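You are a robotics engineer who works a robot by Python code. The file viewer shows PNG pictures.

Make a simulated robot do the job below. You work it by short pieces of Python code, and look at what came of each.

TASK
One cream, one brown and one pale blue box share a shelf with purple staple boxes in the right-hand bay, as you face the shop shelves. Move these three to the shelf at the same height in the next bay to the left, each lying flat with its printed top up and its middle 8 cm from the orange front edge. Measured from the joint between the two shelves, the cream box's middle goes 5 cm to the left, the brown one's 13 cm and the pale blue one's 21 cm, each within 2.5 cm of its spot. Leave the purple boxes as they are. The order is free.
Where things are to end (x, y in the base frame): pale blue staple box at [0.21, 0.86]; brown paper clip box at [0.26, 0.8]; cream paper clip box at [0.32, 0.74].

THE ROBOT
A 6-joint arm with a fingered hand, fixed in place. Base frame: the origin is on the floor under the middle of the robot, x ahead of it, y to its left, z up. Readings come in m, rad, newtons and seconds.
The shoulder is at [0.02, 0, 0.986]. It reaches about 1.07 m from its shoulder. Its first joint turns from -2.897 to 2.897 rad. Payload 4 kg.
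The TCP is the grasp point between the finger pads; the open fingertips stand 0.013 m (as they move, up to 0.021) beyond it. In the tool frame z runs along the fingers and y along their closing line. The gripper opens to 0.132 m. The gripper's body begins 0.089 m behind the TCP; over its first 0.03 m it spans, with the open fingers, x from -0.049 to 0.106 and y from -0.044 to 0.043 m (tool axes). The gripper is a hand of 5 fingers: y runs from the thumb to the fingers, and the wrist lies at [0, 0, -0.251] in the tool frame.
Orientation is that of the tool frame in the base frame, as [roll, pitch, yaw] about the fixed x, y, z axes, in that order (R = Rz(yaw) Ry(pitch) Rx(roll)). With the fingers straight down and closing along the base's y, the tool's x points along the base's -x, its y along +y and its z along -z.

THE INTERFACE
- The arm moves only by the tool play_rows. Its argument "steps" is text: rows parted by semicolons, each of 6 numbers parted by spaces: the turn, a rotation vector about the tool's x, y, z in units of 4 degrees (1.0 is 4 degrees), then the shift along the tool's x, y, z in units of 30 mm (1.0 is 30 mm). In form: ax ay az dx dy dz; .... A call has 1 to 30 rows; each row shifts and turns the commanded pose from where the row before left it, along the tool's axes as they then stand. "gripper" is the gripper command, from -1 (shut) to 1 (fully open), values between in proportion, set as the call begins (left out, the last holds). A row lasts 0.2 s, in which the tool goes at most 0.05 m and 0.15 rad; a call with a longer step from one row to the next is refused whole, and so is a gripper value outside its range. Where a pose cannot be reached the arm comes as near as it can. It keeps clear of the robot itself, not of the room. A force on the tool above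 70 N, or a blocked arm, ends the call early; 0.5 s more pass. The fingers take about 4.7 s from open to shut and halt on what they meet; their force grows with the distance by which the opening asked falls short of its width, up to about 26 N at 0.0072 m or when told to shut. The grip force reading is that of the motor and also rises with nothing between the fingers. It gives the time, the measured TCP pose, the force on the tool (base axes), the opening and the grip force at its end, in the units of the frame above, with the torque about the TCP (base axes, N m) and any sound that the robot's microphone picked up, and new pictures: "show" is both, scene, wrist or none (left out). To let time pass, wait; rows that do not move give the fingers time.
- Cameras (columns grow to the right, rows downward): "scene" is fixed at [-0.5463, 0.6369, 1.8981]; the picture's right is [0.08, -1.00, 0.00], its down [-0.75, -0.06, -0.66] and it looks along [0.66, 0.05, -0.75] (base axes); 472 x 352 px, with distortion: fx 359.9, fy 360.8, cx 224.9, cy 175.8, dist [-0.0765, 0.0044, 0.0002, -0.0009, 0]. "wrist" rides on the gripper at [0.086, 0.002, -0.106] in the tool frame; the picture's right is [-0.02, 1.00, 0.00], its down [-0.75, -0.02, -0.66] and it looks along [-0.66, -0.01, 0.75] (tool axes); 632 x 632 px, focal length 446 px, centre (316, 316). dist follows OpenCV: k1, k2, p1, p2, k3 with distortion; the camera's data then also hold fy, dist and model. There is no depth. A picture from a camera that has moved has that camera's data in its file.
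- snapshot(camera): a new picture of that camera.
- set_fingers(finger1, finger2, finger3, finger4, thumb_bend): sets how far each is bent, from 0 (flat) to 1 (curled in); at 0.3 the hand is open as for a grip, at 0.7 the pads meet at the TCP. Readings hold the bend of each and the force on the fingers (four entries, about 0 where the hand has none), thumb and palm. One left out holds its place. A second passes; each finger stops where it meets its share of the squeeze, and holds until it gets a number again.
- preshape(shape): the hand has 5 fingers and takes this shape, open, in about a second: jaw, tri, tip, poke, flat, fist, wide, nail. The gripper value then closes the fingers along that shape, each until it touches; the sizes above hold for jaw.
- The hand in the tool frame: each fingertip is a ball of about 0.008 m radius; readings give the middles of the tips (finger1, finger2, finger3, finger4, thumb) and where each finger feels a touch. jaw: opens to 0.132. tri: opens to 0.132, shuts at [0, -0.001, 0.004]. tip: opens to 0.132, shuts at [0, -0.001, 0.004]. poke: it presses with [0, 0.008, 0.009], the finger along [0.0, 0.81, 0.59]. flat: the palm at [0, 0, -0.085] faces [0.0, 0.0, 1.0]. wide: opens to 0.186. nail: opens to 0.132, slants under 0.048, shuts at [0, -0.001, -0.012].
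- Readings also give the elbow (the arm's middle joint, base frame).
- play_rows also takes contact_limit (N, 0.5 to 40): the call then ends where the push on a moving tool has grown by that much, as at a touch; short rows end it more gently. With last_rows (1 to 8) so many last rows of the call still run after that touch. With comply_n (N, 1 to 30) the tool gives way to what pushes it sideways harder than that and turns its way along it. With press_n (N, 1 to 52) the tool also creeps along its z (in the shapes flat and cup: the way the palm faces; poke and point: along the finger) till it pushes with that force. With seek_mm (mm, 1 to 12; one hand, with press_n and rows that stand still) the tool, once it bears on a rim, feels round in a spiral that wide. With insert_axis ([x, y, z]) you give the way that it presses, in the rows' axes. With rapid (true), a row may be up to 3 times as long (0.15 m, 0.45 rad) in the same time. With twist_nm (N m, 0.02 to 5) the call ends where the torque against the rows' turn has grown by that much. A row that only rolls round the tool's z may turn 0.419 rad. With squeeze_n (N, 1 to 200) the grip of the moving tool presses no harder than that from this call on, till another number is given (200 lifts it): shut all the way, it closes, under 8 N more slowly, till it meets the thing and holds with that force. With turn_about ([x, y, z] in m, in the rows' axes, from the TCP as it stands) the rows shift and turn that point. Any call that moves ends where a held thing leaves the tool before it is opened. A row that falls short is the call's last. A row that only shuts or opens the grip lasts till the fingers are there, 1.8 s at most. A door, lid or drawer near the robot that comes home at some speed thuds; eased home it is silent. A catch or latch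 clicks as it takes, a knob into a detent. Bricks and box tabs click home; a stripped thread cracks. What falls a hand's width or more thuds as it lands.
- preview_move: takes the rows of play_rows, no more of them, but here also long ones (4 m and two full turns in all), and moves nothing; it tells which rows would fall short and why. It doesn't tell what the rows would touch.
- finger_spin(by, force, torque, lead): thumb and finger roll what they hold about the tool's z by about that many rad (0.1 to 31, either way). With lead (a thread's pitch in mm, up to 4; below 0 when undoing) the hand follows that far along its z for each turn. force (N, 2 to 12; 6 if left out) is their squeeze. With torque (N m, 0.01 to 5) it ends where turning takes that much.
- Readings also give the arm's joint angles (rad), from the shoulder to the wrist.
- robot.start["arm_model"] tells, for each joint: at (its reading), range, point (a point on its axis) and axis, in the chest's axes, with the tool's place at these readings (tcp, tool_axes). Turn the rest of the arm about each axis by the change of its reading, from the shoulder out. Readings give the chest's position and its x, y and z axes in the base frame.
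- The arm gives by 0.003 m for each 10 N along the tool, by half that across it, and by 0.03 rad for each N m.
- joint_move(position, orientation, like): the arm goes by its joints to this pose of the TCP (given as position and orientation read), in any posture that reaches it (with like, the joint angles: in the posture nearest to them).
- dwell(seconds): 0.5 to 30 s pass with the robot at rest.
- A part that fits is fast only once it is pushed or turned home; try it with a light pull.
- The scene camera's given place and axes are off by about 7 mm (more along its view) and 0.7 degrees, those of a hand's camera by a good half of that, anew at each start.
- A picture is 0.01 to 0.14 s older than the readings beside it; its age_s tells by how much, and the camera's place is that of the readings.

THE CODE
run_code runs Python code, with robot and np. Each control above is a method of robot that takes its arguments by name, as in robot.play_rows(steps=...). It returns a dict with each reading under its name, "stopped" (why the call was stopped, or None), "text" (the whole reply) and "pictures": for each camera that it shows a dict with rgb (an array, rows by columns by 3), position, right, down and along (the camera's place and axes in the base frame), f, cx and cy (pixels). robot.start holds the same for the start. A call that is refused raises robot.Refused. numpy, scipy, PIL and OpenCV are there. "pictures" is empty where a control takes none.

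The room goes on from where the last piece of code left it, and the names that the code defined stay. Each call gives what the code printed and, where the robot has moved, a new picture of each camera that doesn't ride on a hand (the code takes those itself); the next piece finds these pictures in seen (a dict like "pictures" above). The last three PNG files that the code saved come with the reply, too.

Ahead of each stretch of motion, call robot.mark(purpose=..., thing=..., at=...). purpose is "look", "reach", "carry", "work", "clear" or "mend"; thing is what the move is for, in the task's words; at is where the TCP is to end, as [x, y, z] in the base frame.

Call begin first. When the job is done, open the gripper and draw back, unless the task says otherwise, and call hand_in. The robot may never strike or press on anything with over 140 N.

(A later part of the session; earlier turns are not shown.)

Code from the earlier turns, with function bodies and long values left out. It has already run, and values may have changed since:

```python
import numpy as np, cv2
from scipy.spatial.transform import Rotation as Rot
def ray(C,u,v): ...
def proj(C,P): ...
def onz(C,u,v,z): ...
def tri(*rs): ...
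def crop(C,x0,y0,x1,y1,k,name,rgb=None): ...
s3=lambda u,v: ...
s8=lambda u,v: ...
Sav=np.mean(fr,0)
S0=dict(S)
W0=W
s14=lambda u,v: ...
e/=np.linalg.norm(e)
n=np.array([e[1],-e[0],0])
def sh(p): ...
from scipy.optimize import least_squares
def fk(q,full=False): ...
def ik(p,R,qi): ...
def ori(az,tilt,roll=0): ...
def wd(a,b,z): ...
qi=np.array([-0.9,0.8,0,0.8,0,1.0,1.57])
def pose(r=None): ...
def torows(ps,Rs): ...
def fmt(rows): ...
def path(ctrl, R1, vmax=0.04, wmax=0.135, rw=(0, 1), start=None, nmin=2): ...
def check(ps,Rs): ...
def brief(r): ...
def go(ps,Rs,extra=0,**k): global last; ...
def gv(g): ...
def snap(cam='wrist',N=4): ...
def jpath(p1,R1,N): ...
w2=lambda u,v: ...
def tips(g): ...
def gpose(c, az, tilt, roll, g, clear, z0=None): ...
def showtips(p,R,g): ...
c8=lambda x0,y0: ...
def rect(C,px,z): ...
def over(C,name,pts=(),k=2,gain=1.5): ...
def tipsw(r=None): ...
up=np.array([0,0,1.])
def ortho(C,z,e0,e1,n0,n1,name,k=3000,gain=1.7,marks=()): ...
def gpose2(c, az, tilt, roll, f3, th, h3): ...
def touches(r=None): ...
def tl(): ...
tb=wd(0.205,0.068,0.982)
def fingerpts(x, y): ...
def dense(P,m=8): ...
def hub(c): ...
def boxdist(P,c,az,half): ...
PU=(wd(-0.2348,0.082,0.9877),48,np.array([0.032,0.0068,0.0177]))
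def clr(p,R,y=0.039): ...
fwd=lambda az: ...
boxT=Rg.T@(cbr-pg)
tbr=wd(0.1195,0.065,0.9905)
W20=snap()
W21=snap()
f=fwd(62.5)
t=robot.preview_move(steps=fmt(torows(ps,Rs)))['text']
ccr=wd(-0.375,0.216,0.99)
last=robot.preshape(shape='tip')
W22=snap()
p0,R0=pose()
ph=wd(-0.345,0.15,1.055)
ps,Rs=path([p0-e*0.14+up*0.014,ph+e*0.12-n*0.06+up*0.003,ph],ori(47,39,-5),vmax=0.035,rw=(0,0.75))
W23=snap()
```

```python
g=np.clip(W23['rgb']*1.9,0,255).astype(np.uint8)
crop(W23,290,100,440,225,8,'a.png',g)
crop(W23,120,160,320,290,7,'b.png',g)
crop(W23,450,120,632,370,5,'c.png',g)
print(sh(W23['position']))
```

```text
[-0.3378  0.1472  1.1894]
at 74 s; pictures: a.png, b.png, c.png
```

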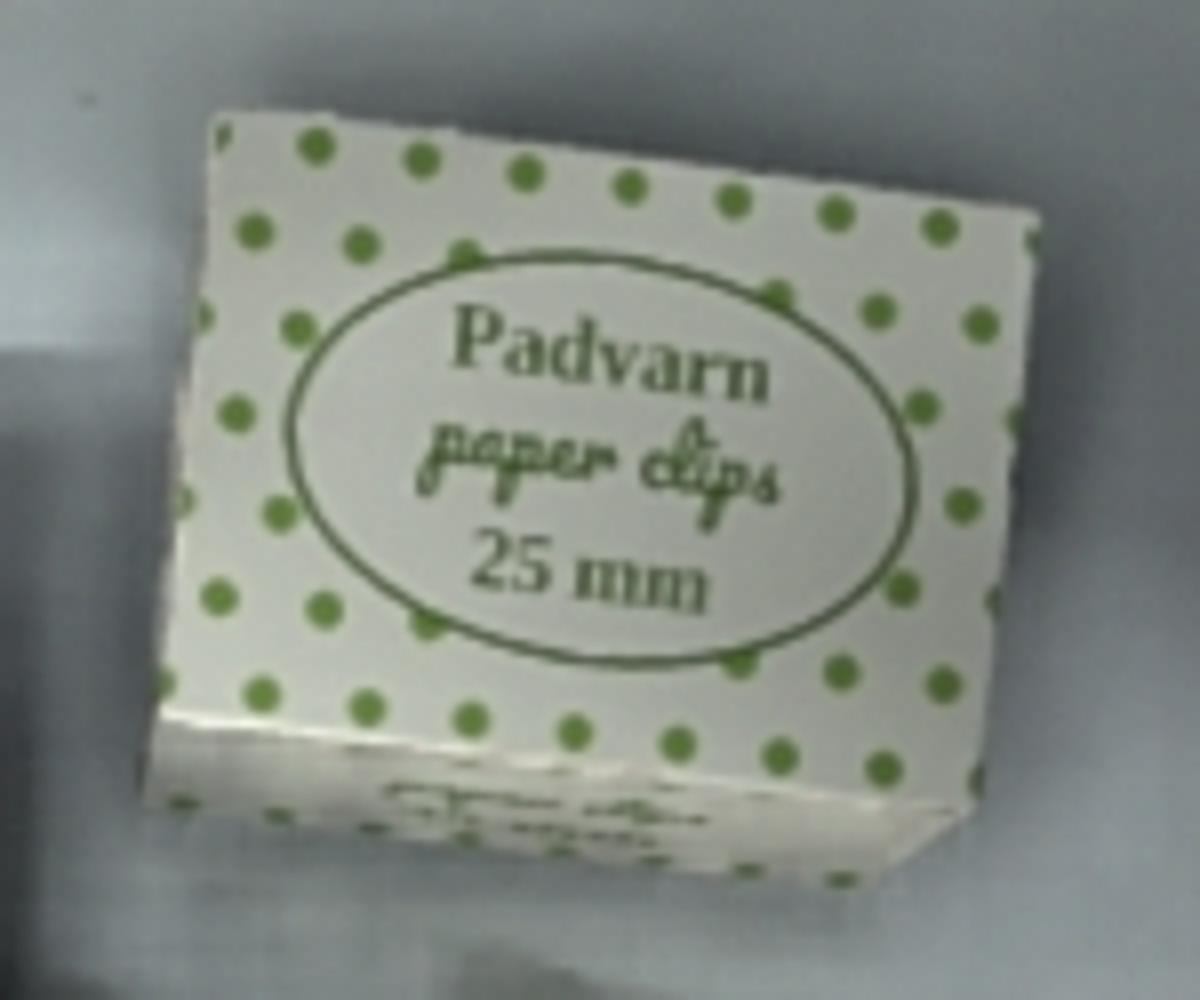

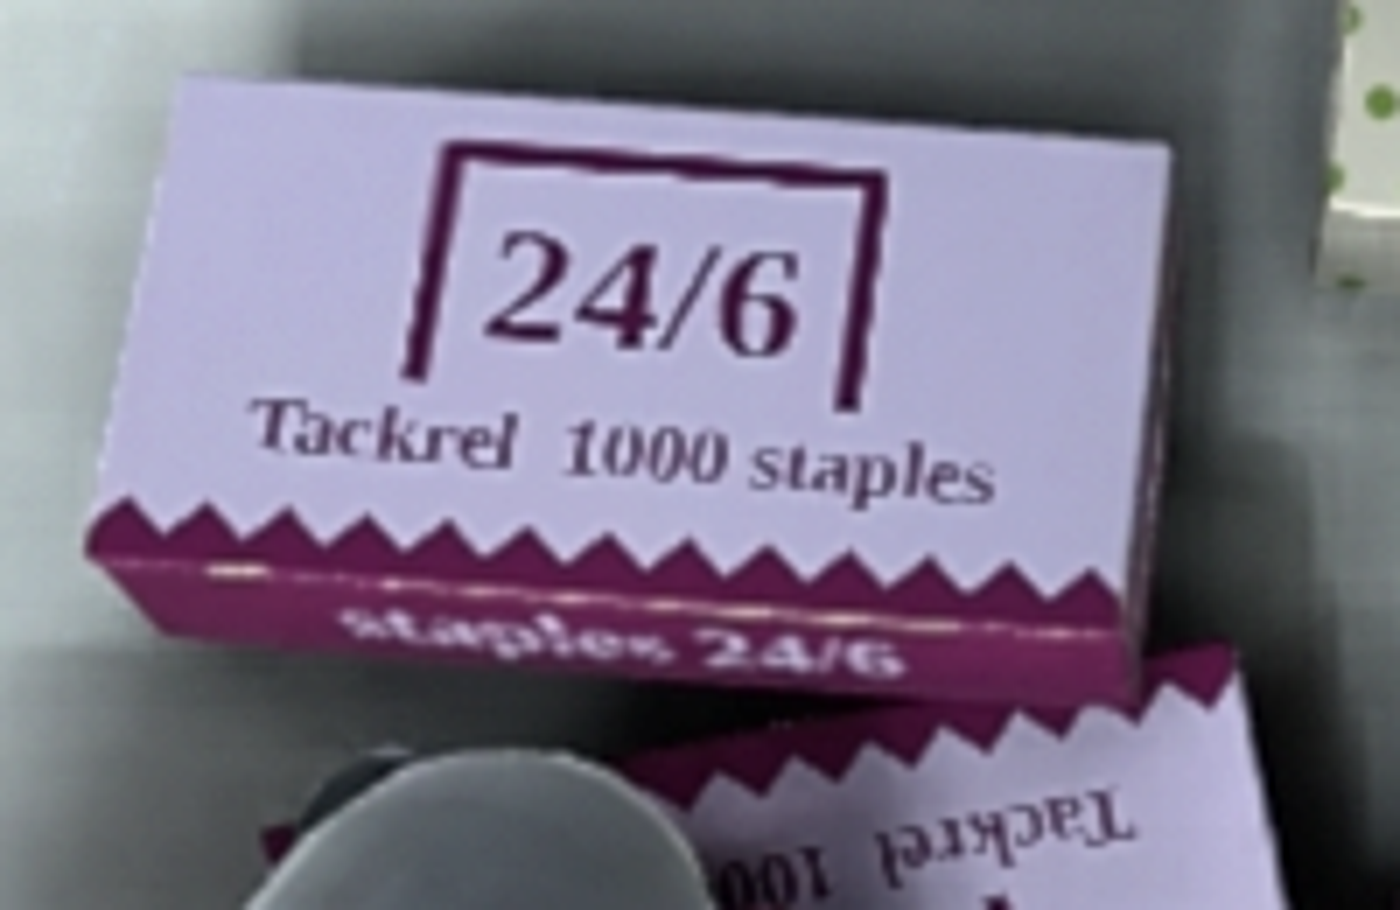

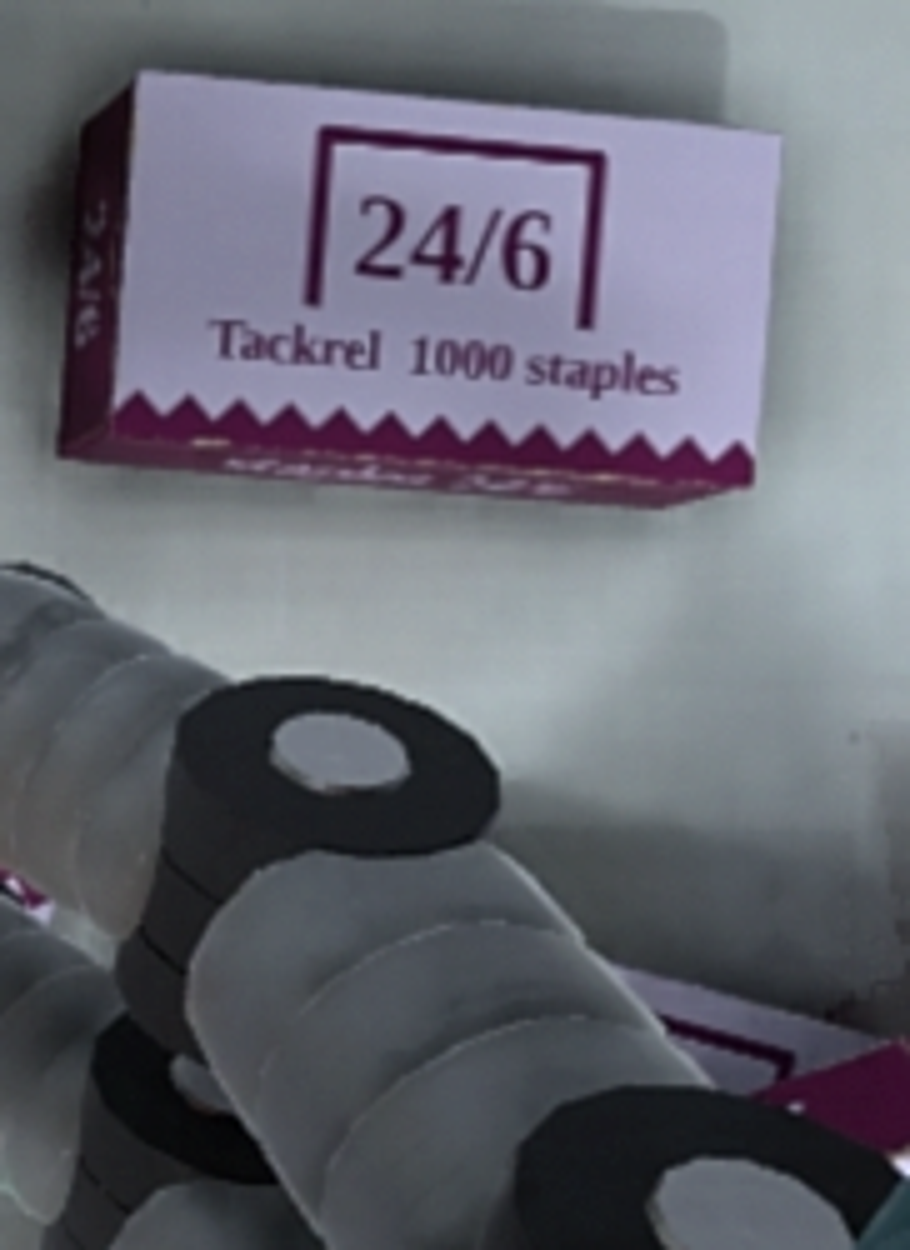

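```python
ck=lambda x0,y0,k:(lambda u,v:((u+.5)/k-.5+x0,(v+.5)/k-.5+y0))
A_=ck(290,100,8);B_=ck(120,160,7);C_=ck(450,120,5)
Z0=0.969
def Rbox(az,a=0,b=0): return Rot.from_euler('ZXY',[az-90,a,b],degrees=True).as_matrix()
def fit(C,obs,mode,dims,az0=45):
    sg=np.array([o[0] for o in obs],float); px=np.array([o[1] for o in obs]); c0=onz(C,*px.mean(0),0.985)
    def un(x):
        if mode=='flat': d=x[3:6]; return np.array([x[0],x[1],Z0+d[2]/2]),Rbox(x[2]),d/2
        if mode=='flatk': d=np.array(dims); return np.array([x[0],x[1],Z0+d[2]/2]),Rbox(x[2]),d/2
        return np.array([x[0],x[1],x[3]]),Rbox(x[2],x[4],x[5]),np.array(dims)/2
    def f(x):
        c,R,h=un(x); return (proj(C,c+(sg*h)@R.T)-px).ravel()
    x0=np.r_[c0[:2],az0,dims if mode=='flat' else ([] if mode=='flatk' else [0.98,0,0])]
    r_=least_squares(f,x0,x_scale='jac'); c,R,h=un(r_.x)
    print(mode,sh(c),r_.x[2:],'rms',np.sqrt((r_.fun**2).mean()).round(2))
    print('   top',[(sh(c+R@(h*s))-[0,0,Z0]).round(4).tolist() for s in [(-1,1,1),(1,1,1),(1,-1,1),(-1,-1,1)]])
    return c,R,h
BL,BR,FR,FL=(-1,1,1),(1,1,1),(1,-1,1),(-1,-1,1); FLb,FRb,BLb=(-1,-1,-1),(1,-1,-1),(-1,1,-1)
cr23=[A_(213,108),A_(1041,212),A_(977,809),A_(157,712)]
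CR=fit(W23,list(zip([BL,BR,FR,FL],cr23))+[(FLb,A_(141,803)),(FRb,A_(868,888))],'flat',[.048,.036,.02])
PA=fit(W23,[(BL,C_(138,69)),(BR,C_(782,134)),(FR,C_(753,487)),(FL,C_(110,433)),(FLb,C_(57,458)),(FRb,C_(665,508)),(BLb,C_(83,121))],'flat',[.064,.035,.0133])
D=[.064,.035,.0135]
PL=fit(W23,[(BL,B_(183,72)),(BR,B_(1171,148)),(FR,B_(1119,636)),(FL,B_(83,556)),(FLb,B_(165,636)),(FRb,B_(1138,712))],'free',D)
PB=fit(W23,[(BL,w2(675,493)),(FL,w2(626,627)),(FR,w2(876,723))],'flatk',D,25)
PU2=fit(W23,[(BL,w2(314,557)),(BR,w2(594,505)),(FR,w2(620,649))],'flatk',D,55)
PS=fit(W23,[(BL,w2(165,654)),(BR,w2(463,579)),(FR,w2(504,735))],'flatk',[.064,.035,.029],60)
for a in [C_(620,968),C_(890,1045)]: print(sh(onz(W23,*a,Z0+.0135)))
for a in [C_(750,1098),C_(900,1040)]: print([sh(onz(W23,*a,Z0+h)) for h in (0.025,0.035)])
print('back',sh(onz(W23,*w2(750,20),Z0)))
crop(W0,440,340,540,480,9,'c.png',np.clip(W0['rgb']*1.9,0,255).astype(np.uint8))
crop(S0,280,70,340,120,20,'b.png',np.clip(Sav*2,0,255).astype(np.uint8))
```

```text
flat [-0.3725  0.2107  0.9805] [40.5279  0.046   0.0329  0.023 ] rms 0.28
   top [[-0.3509, 0.229, 0.023], [-0.3968, 0.2251, 0.023], [-0.394, 0.1923, 0.023], [-0.3482, 0.1962, 0.023]]
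flat [-0.4589  0.2082  0.9754] [42.3153  0.0643  0.0339  0.0128] rms 0.21
   top [[-0.4277, 0.2268, 0.0128], [-0.4919, 0.2234, 0.0128], [-0.4901, 0.1896, 0.0128], [-0.426, 0.1929, 0.0128]]
free [-0.3053  0.1852  0.98  ] [ 40.7564   0.98   -17.9218  -3.515 ] rms 0.77
   top [[-0.2744, 0.2059, 0.0102], [-0.3382, 0.202, 0.0139], [-0.3356, 0.1688, 0.0247], [-0.2718, 0.1727, 0.021]]
flatk [-0.3867  0.1461  0.9758] [25.8696] rms 1.16
   top [[-0.3624, 0.1733, 0.0135], [-0.4227, 0.152, 0.0135], [-0.4111, 0.119, 0.0135], [-0.3507, 0.1403, 0.0135]]
flatk [-0.3152  0.1459  0.9758] [57.3421] rms 0.85
   top [[-0.2802, 0.1563, 0.0135], [-0.3428, 0.1696, 0.0135], [-0.3501, 0.1354, 0.0135], [-0.2875, 0.1221, 0.0135]]
flatk [-0.2892  0.1264  0.9835] [60.498] rms 0.77
   top [[-0.2537, 0.1349, 0.029], [-0.3155, 0.1516, 0.029], [-0.3246, 0.1179, 0.029], [-0.2629, 0.1011, 0.029]]
[-0.4779  0.1427  0.9825]
[-0.5058  0.1354  0.9825]
[array([-0.483 ,  0.1311,  0.994 ]), array([-0.4756,  0.1319,  1.004 ])]
[array([-0.4974,  0.1366,  0.994 ]), array([-0.4893,  0.1371,  1.004 ])]
back [-0.3802  0.2893  0.969 ]
at 74 s; pictures: c.png, b.png
```

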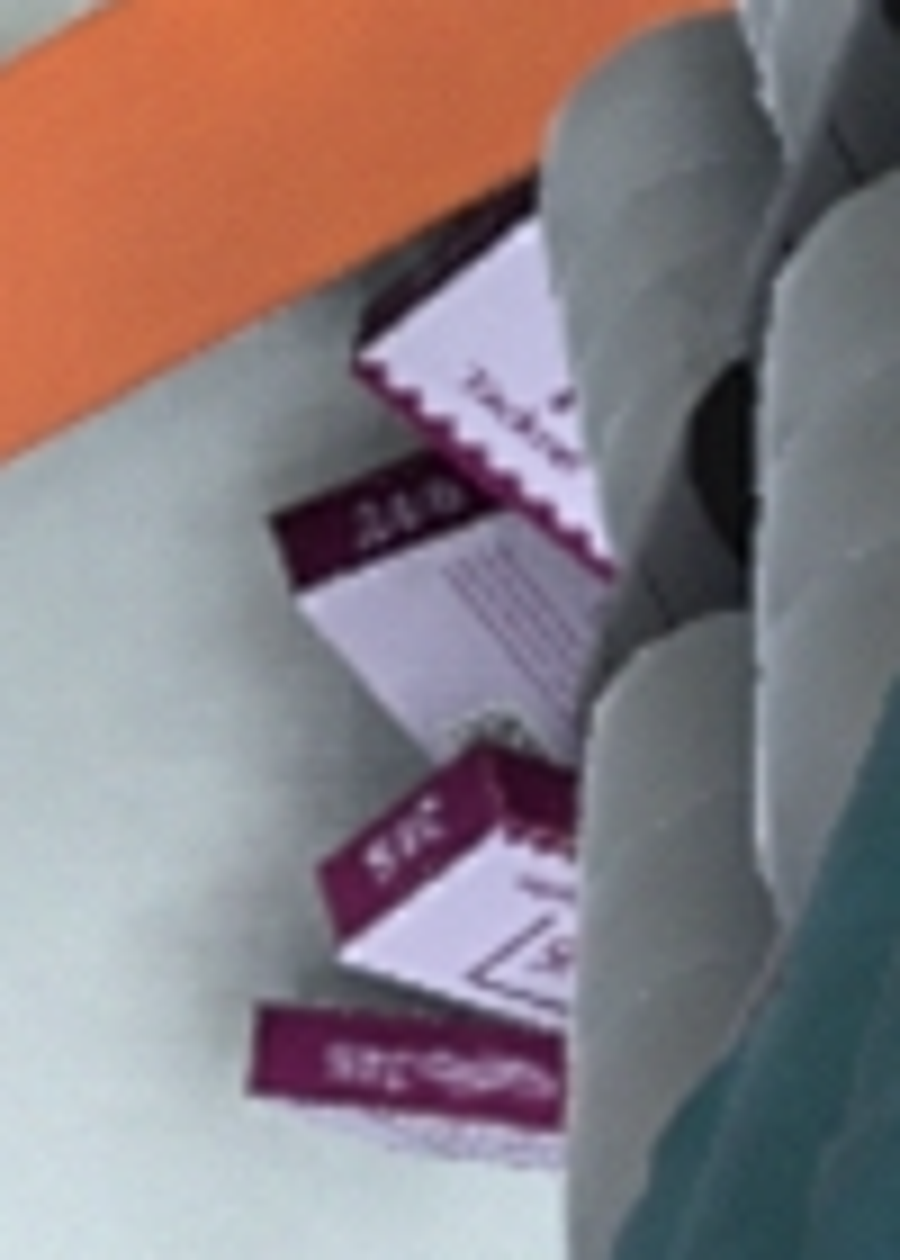

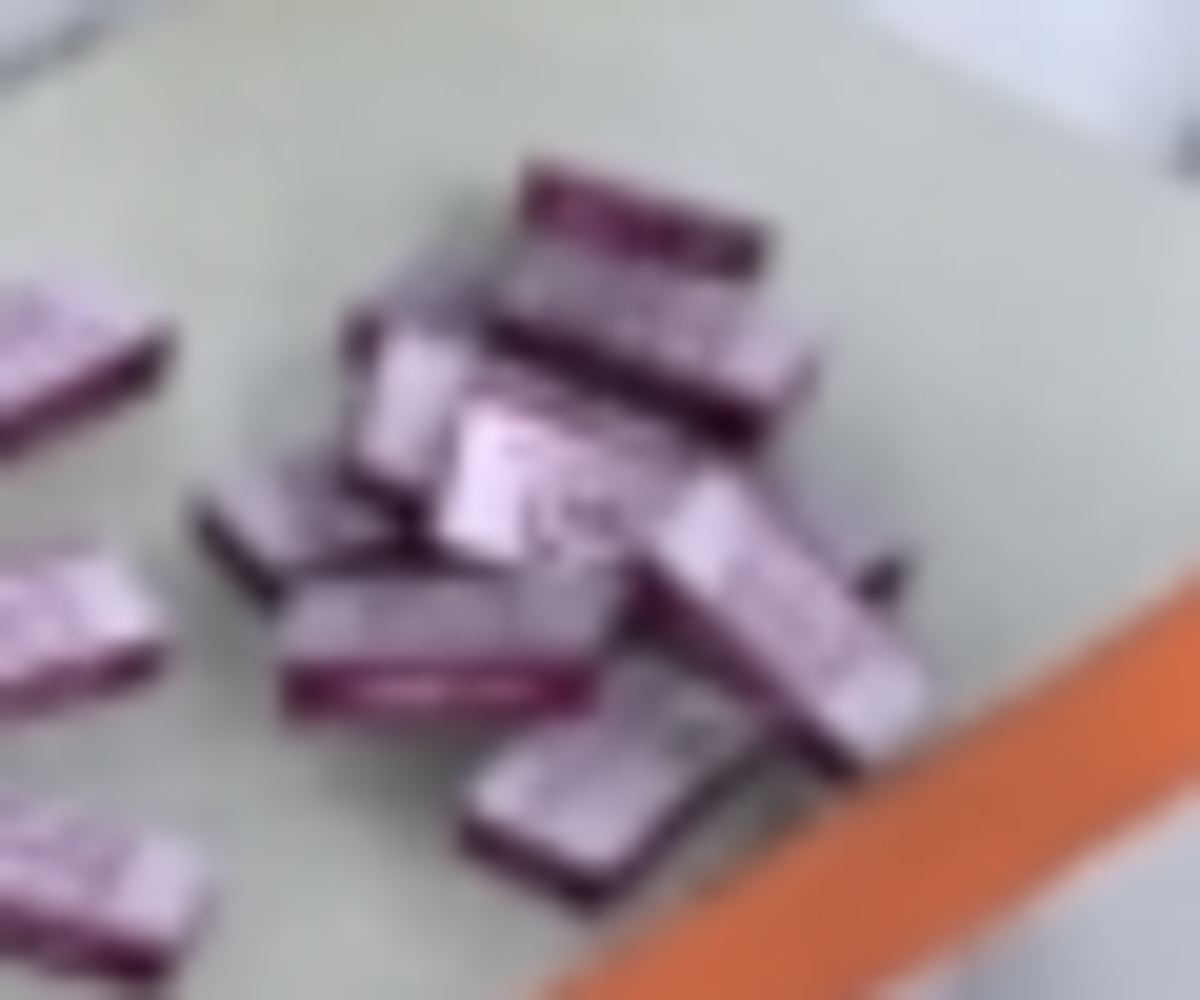

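```python
def bd(P,B): 
    c,R,h=B; return np.linalg.norm(np.maximum(abs((P-c-np.array([0,0,.0007])-e*0.001)@R)-h,0),axis=1)
PC=(wd(-0.472,0.127,Z0+.0065),Rbox(31),np.array([.032,.017,.0065])); PD=(wd(-0.51,0.09,Z0+.022),Rbox(45),np.array([.045,.05,.022]))
PE=(wd(-0.44,0.07,Z0+.016),Rbox(45),np.array([.04,.045,.016]))
PUP=(PU[0],Rbox(48),PU[2])
OB={'A':PA,'L':PL,'B':PB,'U':PU2,'S':(PS[0]+up*0.004,PS[1],PS[2]+[0,0,.004]),'C':PC,'D':PD,'E':PE,'up':PUP}
def hand(y,droop=0):
    o={}
    o['f2']=(dense(fingerpts(0.012,y)),0.0085); o['f3']=(dense(fingerpts(-0.012,y)),0.0085)
    t=np.array([0,0.103,-0.0125])+droop*np.array([0,-0.024,0.0165])
    for k,x in (('f1',.035),('f4',-.035)): o[k]=(dense(np.array([t+[x,0,0],[x,0.033,-0.095]]),20),0.0085)
    o['th']=(dense(np.array([[0,-y-0.002,0.003],[0,-y-0.005,-0.019],[0,-y-0.005,-0.047],[0,-0.03,-0.095]])),0.01)
    return o
def clr2(p,R,y=0.039,droop=0,obs=OB):
    out={}
    for k,(Pn,r_) in hand(y,droop).items():
        Pw=p+Pn@R.T; d={b:(bd(Pw,B)-r_).min() for b,B in obs.items()}; b=min(d,key=d.get); out[k]='%s %.4f'%(b,d[b])
    return out
ccr=CR[0]+e*0.001; azc=40.5
fm=(0,0.030,0.005); th=(0,-0.032,0.003)
for t in [30,31,32,33,34]:
    GC=(azc+1,t,-4); hm=0.0112+0.012*np.sin(np.radians(t))
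    pc,Rc=gpose2(ccr+fwd(azc)*0.0035,*GC,fm,th,hm)
    print(t,[ (ik(pc+up*h,Rc,qi)[0][3].round(2),ik(pc+up*h,Rc,qi)[1].round(4)) for h in (0,0.025,0.045)])
    print('  ',clr2(pc,Rc),clr2(pc,Rc,0.03,1),clr2(pc,Rc,obs={'cr':CR}), sh(pc+Rc@np.array(th)))
```

```text
30 [(np.float64(0.62), np.float64(0.0)), (np.float64(0.52), np.float64(0.0)), (np.float64(0.39), np.float64(0.0))]
   {'f2': 'A 0.0102', 'f3': 'A 0.0048', 'f1': 'A 0.0339', 'f4': 'D 0.0140', 'th': 'L 0.0023'} {'f2': 'A 0.0178', 'f3': 'A 0.0129', 'f1': 'A 0.0210', 'f4': 'A 0.0045', 'th': 'L 0.0024'} {'f2': 'cr 0.0073', 'f3': 'cr 0.0084', 'f1': 'cr 0.0669', 'f4': 'cr 0.0569', 'th': 'cr 0.0075'} [-0.3402  0.2157  0.9843]
31 [(np.float64(0.67), np.float64(0.0)), (np.float64(0.58), np.float64(0.0)), (np.float64(0.49), np.float64(0.0))]
   {'f2': 'A 0.0104', 'f3': 'A 0.0047', 'f1': 'A 0.0344', 'f4': 'D 0.0138', 'th': 'L 0.0023'} {'f2': 'A 0.0179', 'f3': 'A 0.0129', 'f1': 'A 0.0215', 'f4': 'A 0.0042', 'th': 'L 0.0023'} {'f2': 'cr 0.0073', 'f3': 'cr 0.0085', 'f1': 'cr 0.0672', 'f4': 'cr 0.0569', 'th': 'cr 0.0075'} [-0.3402  0.2157  0.9845]
32 [(np.float64(0.71), np.float64(0.0)), (np.float64(0.63), np.float64(0.0)), (np.float64(0.55), np.float64(0.0))]
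   {'f2': 'A 0.0107', 'f3': 'A 0.0047', 'f1': 'A 0.0348', 'f4': 'D 0.0136', 'th': 'L 0.0022'} {'f2': 'A 0.0181', 'f3': 'A 0.0128', 'f1': 'A 0.0220', 'f4': 'A 0.0039', 'th': 'L 0.0023'} {'f2': 'cr 0.0073', 'f3': 'cr 0.0085', 'f1': 'cr 0.0674', 'f4': 'cr 0.0569', 'th': 'cr 0.0075'} [-0.3402  0.2157  0.9846]
33 [(np.float64(0.75), np.float64(0.0)), (np.float64(0.68), np.float64(0.0)), (np.float64(0.61), np.float64(0.0))]
   {'f2': 'A 0.0109', 'f3': 'A 0.0047', 'f1': 'A 0.0353', 'f4': 'C 0.0131', 'th': 'L 0.0022'} {'f2': 'A 0.0182', 'f3': 'A 0.0128', 'f1': 'A 0.0225', 'f4': 'A 0.0036', 'th': 'L 0.0022'} {'f2': 'cr 0.0073', 'f3': 'cr 0.0085', 'f1': 'cr 0.0676', 'f4': 'cr 0.0569', 'th': 'cr 0.0075'} [-0.3402  0.2157  0.9848]
34 [(np.float64(0.79), np.float64(0.0)), (np.float64(0.72), np.float64(0.0)), (np.float64(0.66), np.float64(0.0))]
   {'f2': 'A 0.0111', 'f3': 'A 0.0046', 'f1': 'A 0.0358', 'f4': 'C 0.0126', 'th': 'L 0.0021'} {'f2': 'A 0.0184', 'f3': 'A 0.0127', 'f1': 'A 0.0229', 'f4': 'A 0.0032', 'th': 'L 0.0022'} {'f2': 'cr 0.0074', 'f3': 'cr 0.0085', 'f1': 'cr 0.0677', 'f4': 'cr 0.0569', 'th': 'cr 0.0075'} [-0.3402  0.2157  0.9849]
at 74 s; pictures: none, as the robot has not moved
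```

```python
GC=(azc-1.5,30,-4); hm=0.0112+0.006
pc,Rc=gpose2(ccr+fwd(azc)*0.0045,*GC,fm,th,hm); print(clr2(pc,Rc,0.0365))
robot.mark(purpose='reach',thing='cream paper clip box',at=pc.round(3).tolist())
ps,Rs=path([pc+up*0.05-n*0.015,pc+up*0.024],Rc,vmax=0.018)
for p,R in zip(ps,Rs): print(clr2(p,R,obs={**OB,'cr':CR}))
check(ps,Rs)
t=robot.preview_move(steps=fmt(torows(ps,Rs)))['text']; print(t); assert t.startswith('every row')
go(ps,Rs,gripper=gv(0.057))
W24=snap(); over(W24,'w.png',[np.r_[CR[0][:2],0.992]],gain=1.8); r24=last
```

```text
{'f2': 'A 0.0118', 'f3': 'A 0.0076', 'f1': 'A 0.0336', 'f4': 'C 0.0118', 'th': 'L 0.0047'}
{'f2': 'cr 0.0677', 'f3': 'E 0.0458', 'f1': 'D 0.0803', 'f4': 'D 0.0314', 'th': 'S 0.0325'}
{'f2': 'cr 0.0651', 'f3': 'E 0.0463', 'f1': 'D 0.0799', 'f4': 'D 0.0299', 'th': 'S 0.0314'}
{'f2': 'cr 0.0584', 'f3': 'E 0.0486', 'f1': 'D 0.0793', 'f4': 'D 0.0259', 'th': 'S 0.0295'}
{'f2': 'cr 0.0493', 'f3': 'cr 0.0413', 'f1': 'D 0.0799', 'f4': 'D 0.0194', 'th': 'S 0.0316'}
{'f2': 'cr 0.0415', 'f3': 'cr 0.0303', 'f1': 'D 0.0819', 'f4': 'D 0.0142', 'th': 'L 0.0322'}
{'f2': 'cr 0.0319', 'f3': 'cr 0.0210', 'f1': 'A 0.0708', 'f4': 'D 0.0138', 'th': 'cr 0.0226'}
{'f2': 'cr 0.0243', 'f3': 'cr 0.0148', 'f1': 'A 0.0614', 'f4': 'D 0.0143', 'th': 'cr 0.0155'}
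{'f2': 'cr 0.0211', 'f3': 'cr 0.0124', 'f1': 'A 0.0576', 'f4': 'D 0.0144', 'th': 'cr 0.0130'}
[-0.347  0.148  1.055] wr [-0.335 -0.011  1.25 ] j5 [-0.328 -0.091  1.274] el [-0.3  -0.36  1.32] [-0.68  0.67  0.    1.2  -0.02  0.58  1.42] 0.0
[-0.349  0.151  1.054] wr [-0.336 -0.006  1.249] j5 [-0.329 -0.087  1.273] el [-0.3  -0.36  1.31] [-0.68  0.68  0.    1.18 -0.02  0.6   1.43] 0.0
[-0.353  0.161  1.05 ] wr [-0.339  0.007  1.248] j5 [-0.331 -0.074  1.27 ] el [-0.3  -0.35  1.3 ] [-0.68  0.72  0.    1.11 -0.01  0.65  1.43] 0.0
[-0.36   0.176  1.044] wr [-0.342  0.028  1.246] j5 [-0.333 -0.054  1.263] el [-0.3  -0.33  1.28] [-0.68  0.78  0.    1.    0.01  0.73  1.44] 0.0
[-0.366  0.19   1.036] wr [-0.345  0.049  1.243] j5 [-0.333 -0.033  1.255] el [-0.3  -0.31  1.25] [-0.69  0.85  0.    0.86  0.04  0.82  1.45] 0.0
[-0.37   0.204  1.025] wr [-0.345  0.071  1.237] j5 [-0.33  -0.011  1.243] el [-0.3  -0.29  1.22] [-0.69  0.94  0.    0.69  0.08  0.94  1.45] 0.0
[-0.372  0.211  1.017] wr [-0.344  0.085  1.232] j5 [-0.325  0.003  1.232] el [-0.3  -0.27  1.19] [-0.7   1.01  0.    0.56  0.13  1.03  1.43] 0.0
[-0.372  0.213  1.013] wr [-0.343  0.09   1.23 ] j5 [-0.323  0.008  1.228] el [-0.3  -0.26  1.18] [-0.71  1.05  0.    0.49  0.16  1.08  1.42] 0.0
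every row is in reach
fingertips at the last pose, as now bent (base frame): [[0.801, 0.494, 1.049], [0.754, 0.536, 1.017], [0.738, 0.522, 1.005], [0.755, 0.458, 1.01], [0.696, 0.59, 1.007]]
t 75.3 stop None p [0.7198 0.5566 1.0136] sh [-0.3721  0.2127  1.0136] F [-0.8, 0.6, 0.3] M [0.02, 0.01, -0.02] gap 0.0577 grip 0.0
 bend [0.02, 0.53, 0.53, 0.02, 0.52] ff [0.0, 0.0, 0.0, 0.0, 0.1, 0.0] q [-0.709, 1.049, 0.0, 0.485, 0.155, 1.08, 1.424]
 tips [[0.0352, 0.1007, -0.0112], [0.0115, 0.0384, 0.0063], [-0.0123, 0.0369, 0.0049], [-0.0348, 0.1014, -0.012], [-0.0004, -0.0383, 0.0027]]
 tips sh [[-0.4728, 0.2265, 1.0478], [-0.4116, 0.2215, 1.0165], [-0.4085, 0.2004, 1.0058], [-0.4691, 0.1655, 1.0136], [-0.3344, 0.218, 1.0084]]
at 75 s; pictures: scene, w.png
```

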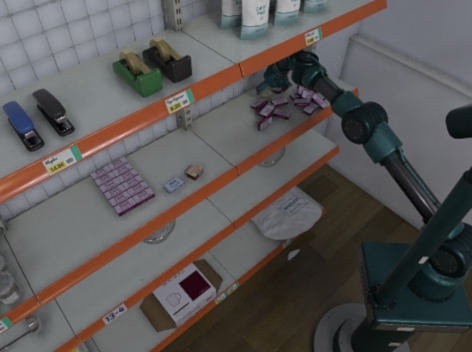

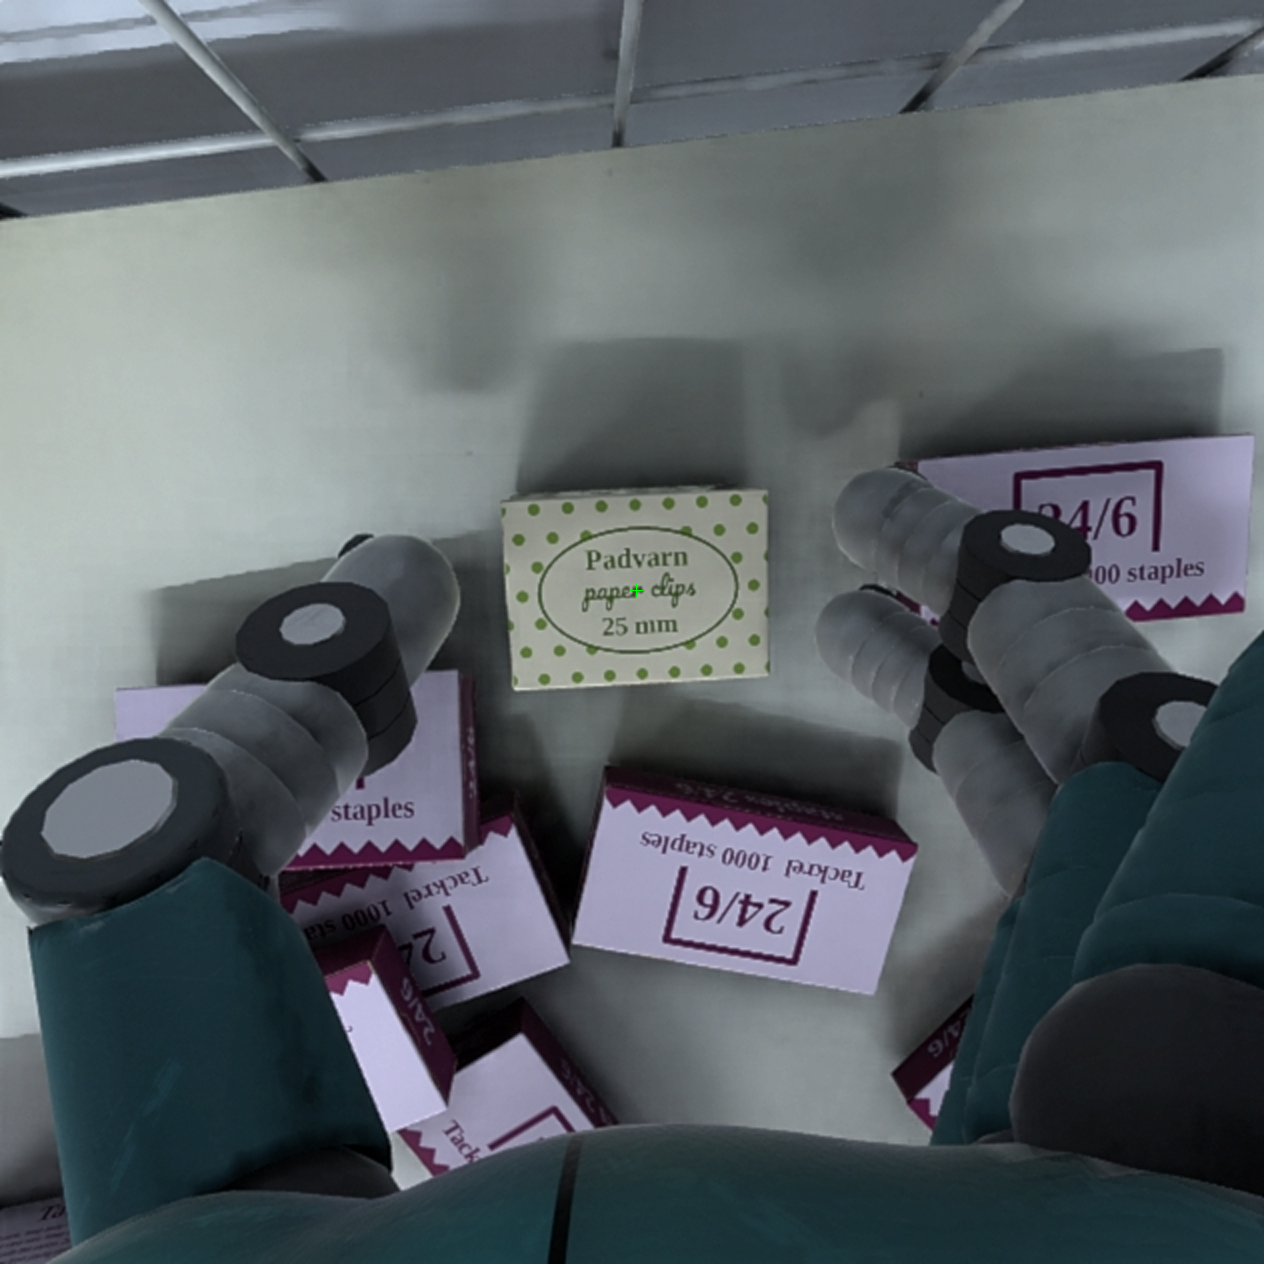

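```python
cr24=[w2(*a) for a in [(501,501),(768,489),(770,675),(513,691)]]
for a,b in zip(cr23,cr24): print(sh(tri(ray(W23,*a),ray(W24,*b))[0]))
print('L',sh(tri(ray(W23,*B_(1171,148)),ray(W24,*w2(458,670)))[0]),sh(tri(ray(W23,*B_(1119,636)),ray(W24,*w2(466,858)))[0]))
print('S',sh(tri(ray(W23,*w2(463,579)),ray(W24,*w2(370,960)))[0]),sh(tri(ray(W23,*w2(504,735)),ray(W24,*w2(446,1109)))[0]))
p0,R0=pose()
hs=[0.019,0.013,0.007,0.003,0.0012,0.0]
go([p0]+[pc+up*h for h in hs],[R0]+[Rc]*len(hs),contact_limit=2.5); tl()
W25=snap(); over(W25,'w.png',[np.r_[CR[0][:2],0.992]],gain=1.8)
```

```text
[-0.3511  0.2291  0.9913]
[-0.3972  0.2251  0.9921]
[-0.3942  0.1921  0.9924]
[-0.3483  0.1959  0.993 ]
L [-0.3385  0.2001  0.9886] [-0.3358  0.1681  0.998 ]
S [-0.3156  0.1513  0.9981] [-0.3241  0.1181  0.9975]
t 77.0 stop None p [0.7194 0.5583 0.9894] sh [-0.3706  0.2137  0.9894] F [-0.3, 1.1, 0.3] M [-0.01, 0.04, 0.02] gap 0.0577 grip 0.0
 bend [0.02, 0.53, 0.53, 0.02, 0.52] ff [0.0, 0.0, 0.1, 0.0, 0.0, 0.0] q [-0.705, 1.035, 0.0, 0.585, 0.133, 0.995, 1.447]
 tips [[0.0352, 0.1007, -0.0112], [0.0115, 0.0384, 0.0063], [-0.0123, 0.0369, 0.0049], [-0.0348, 0.1014, -0.012], [-0.0004, -0.0383, 0.0027]]
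 tips sh [[-0.4713, 0.2274, 1.0236], [-0.4101, 0.2224, 0.9923], [-0.407, 0.2013, 0.9816], [-0.4676, 0.1664, 0.9894], [-0.3329, 0.2189, 0.9842]]
[]
at 77 s; pictures: scene, w.png
```

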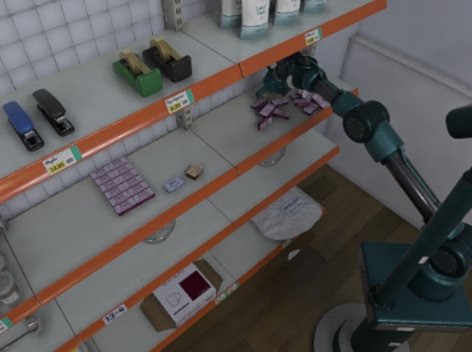

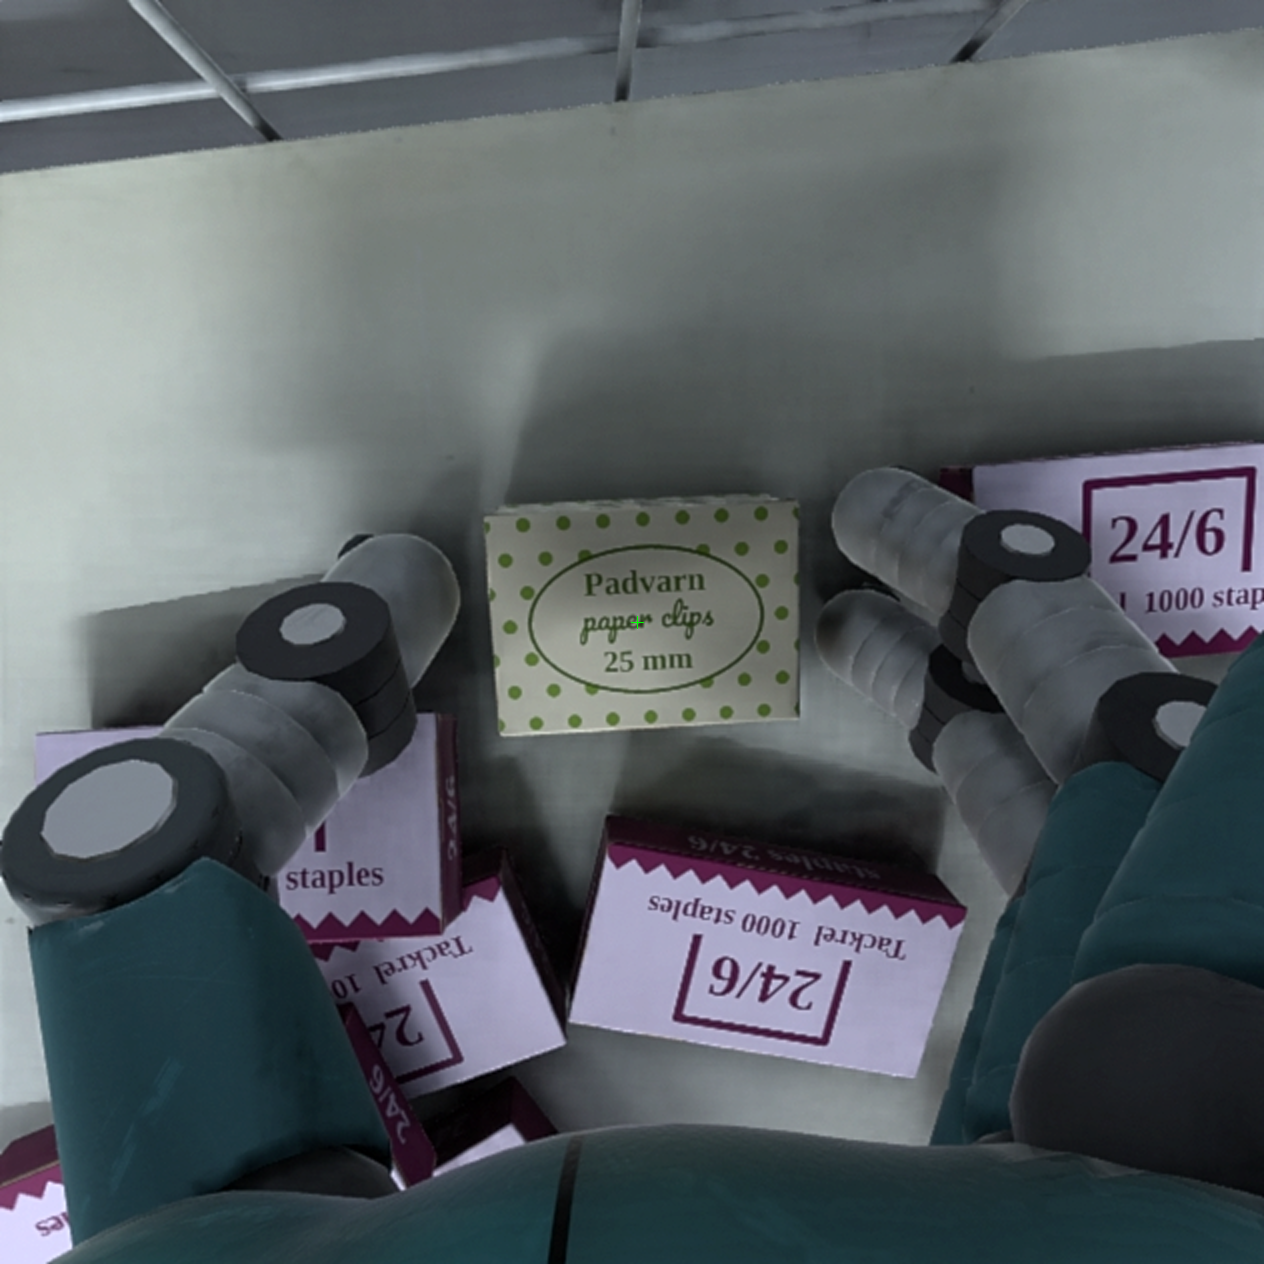

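```python
p0,R0=pose()
go([p0,p0-n*0.0013-e*0.0007],[R0,R0],extra=5,gripper=gv(0.041),squeeze_n=6); tl()
W26=snap(); over(W26,'w.png',[np.r_[CR[0][:2],0.992]],gain=1.8)
```

```text
t 78.7 stop None p [0.7196 0.557  0.9887] sh [-0.3717  0.2129  0.9887] F [-0.6, -0.4, -0.6] M [0.0, -0.02, 0.03] gap 0.0437 grip 6.1
 bend [0.18, 0.57, 0.57, 0.15, 0.57] ff [0.0, 2.9, 2.9, 0.0, 5.3, 0.0] q [-0.705, 1.03, 0.0, 0.595, 0.131, 0.99, 1.447]
 tips [[0.035, 0.0866, 0.0008], [0.012, 0.0288, 0.0051], [-0.0124, 0.0284, 0.0049], [-0.0345, 0.0894, -0.0005], [-0.0005, -0.0324, 0.0035]]
 tips sh [[-0.4598, 0.2338, 1.0116], [-0.4015, 0.2225, 0.9923], [-0.3996, 0.2014, 0.9803], [-0.4581, 0.1728, 0.9782], [-0.3399, 0.2178, 0.9831]]
['mean force: [0.16, 0.1, -0.07]', 'touch: [-, [0.0119, 0.0227, 0.0054], [-0.0112, 0.0227, 0.0059], -, [0.0007, -0.0237, 0.0034]]']
at 79 s; pictures: scene, w.png
```

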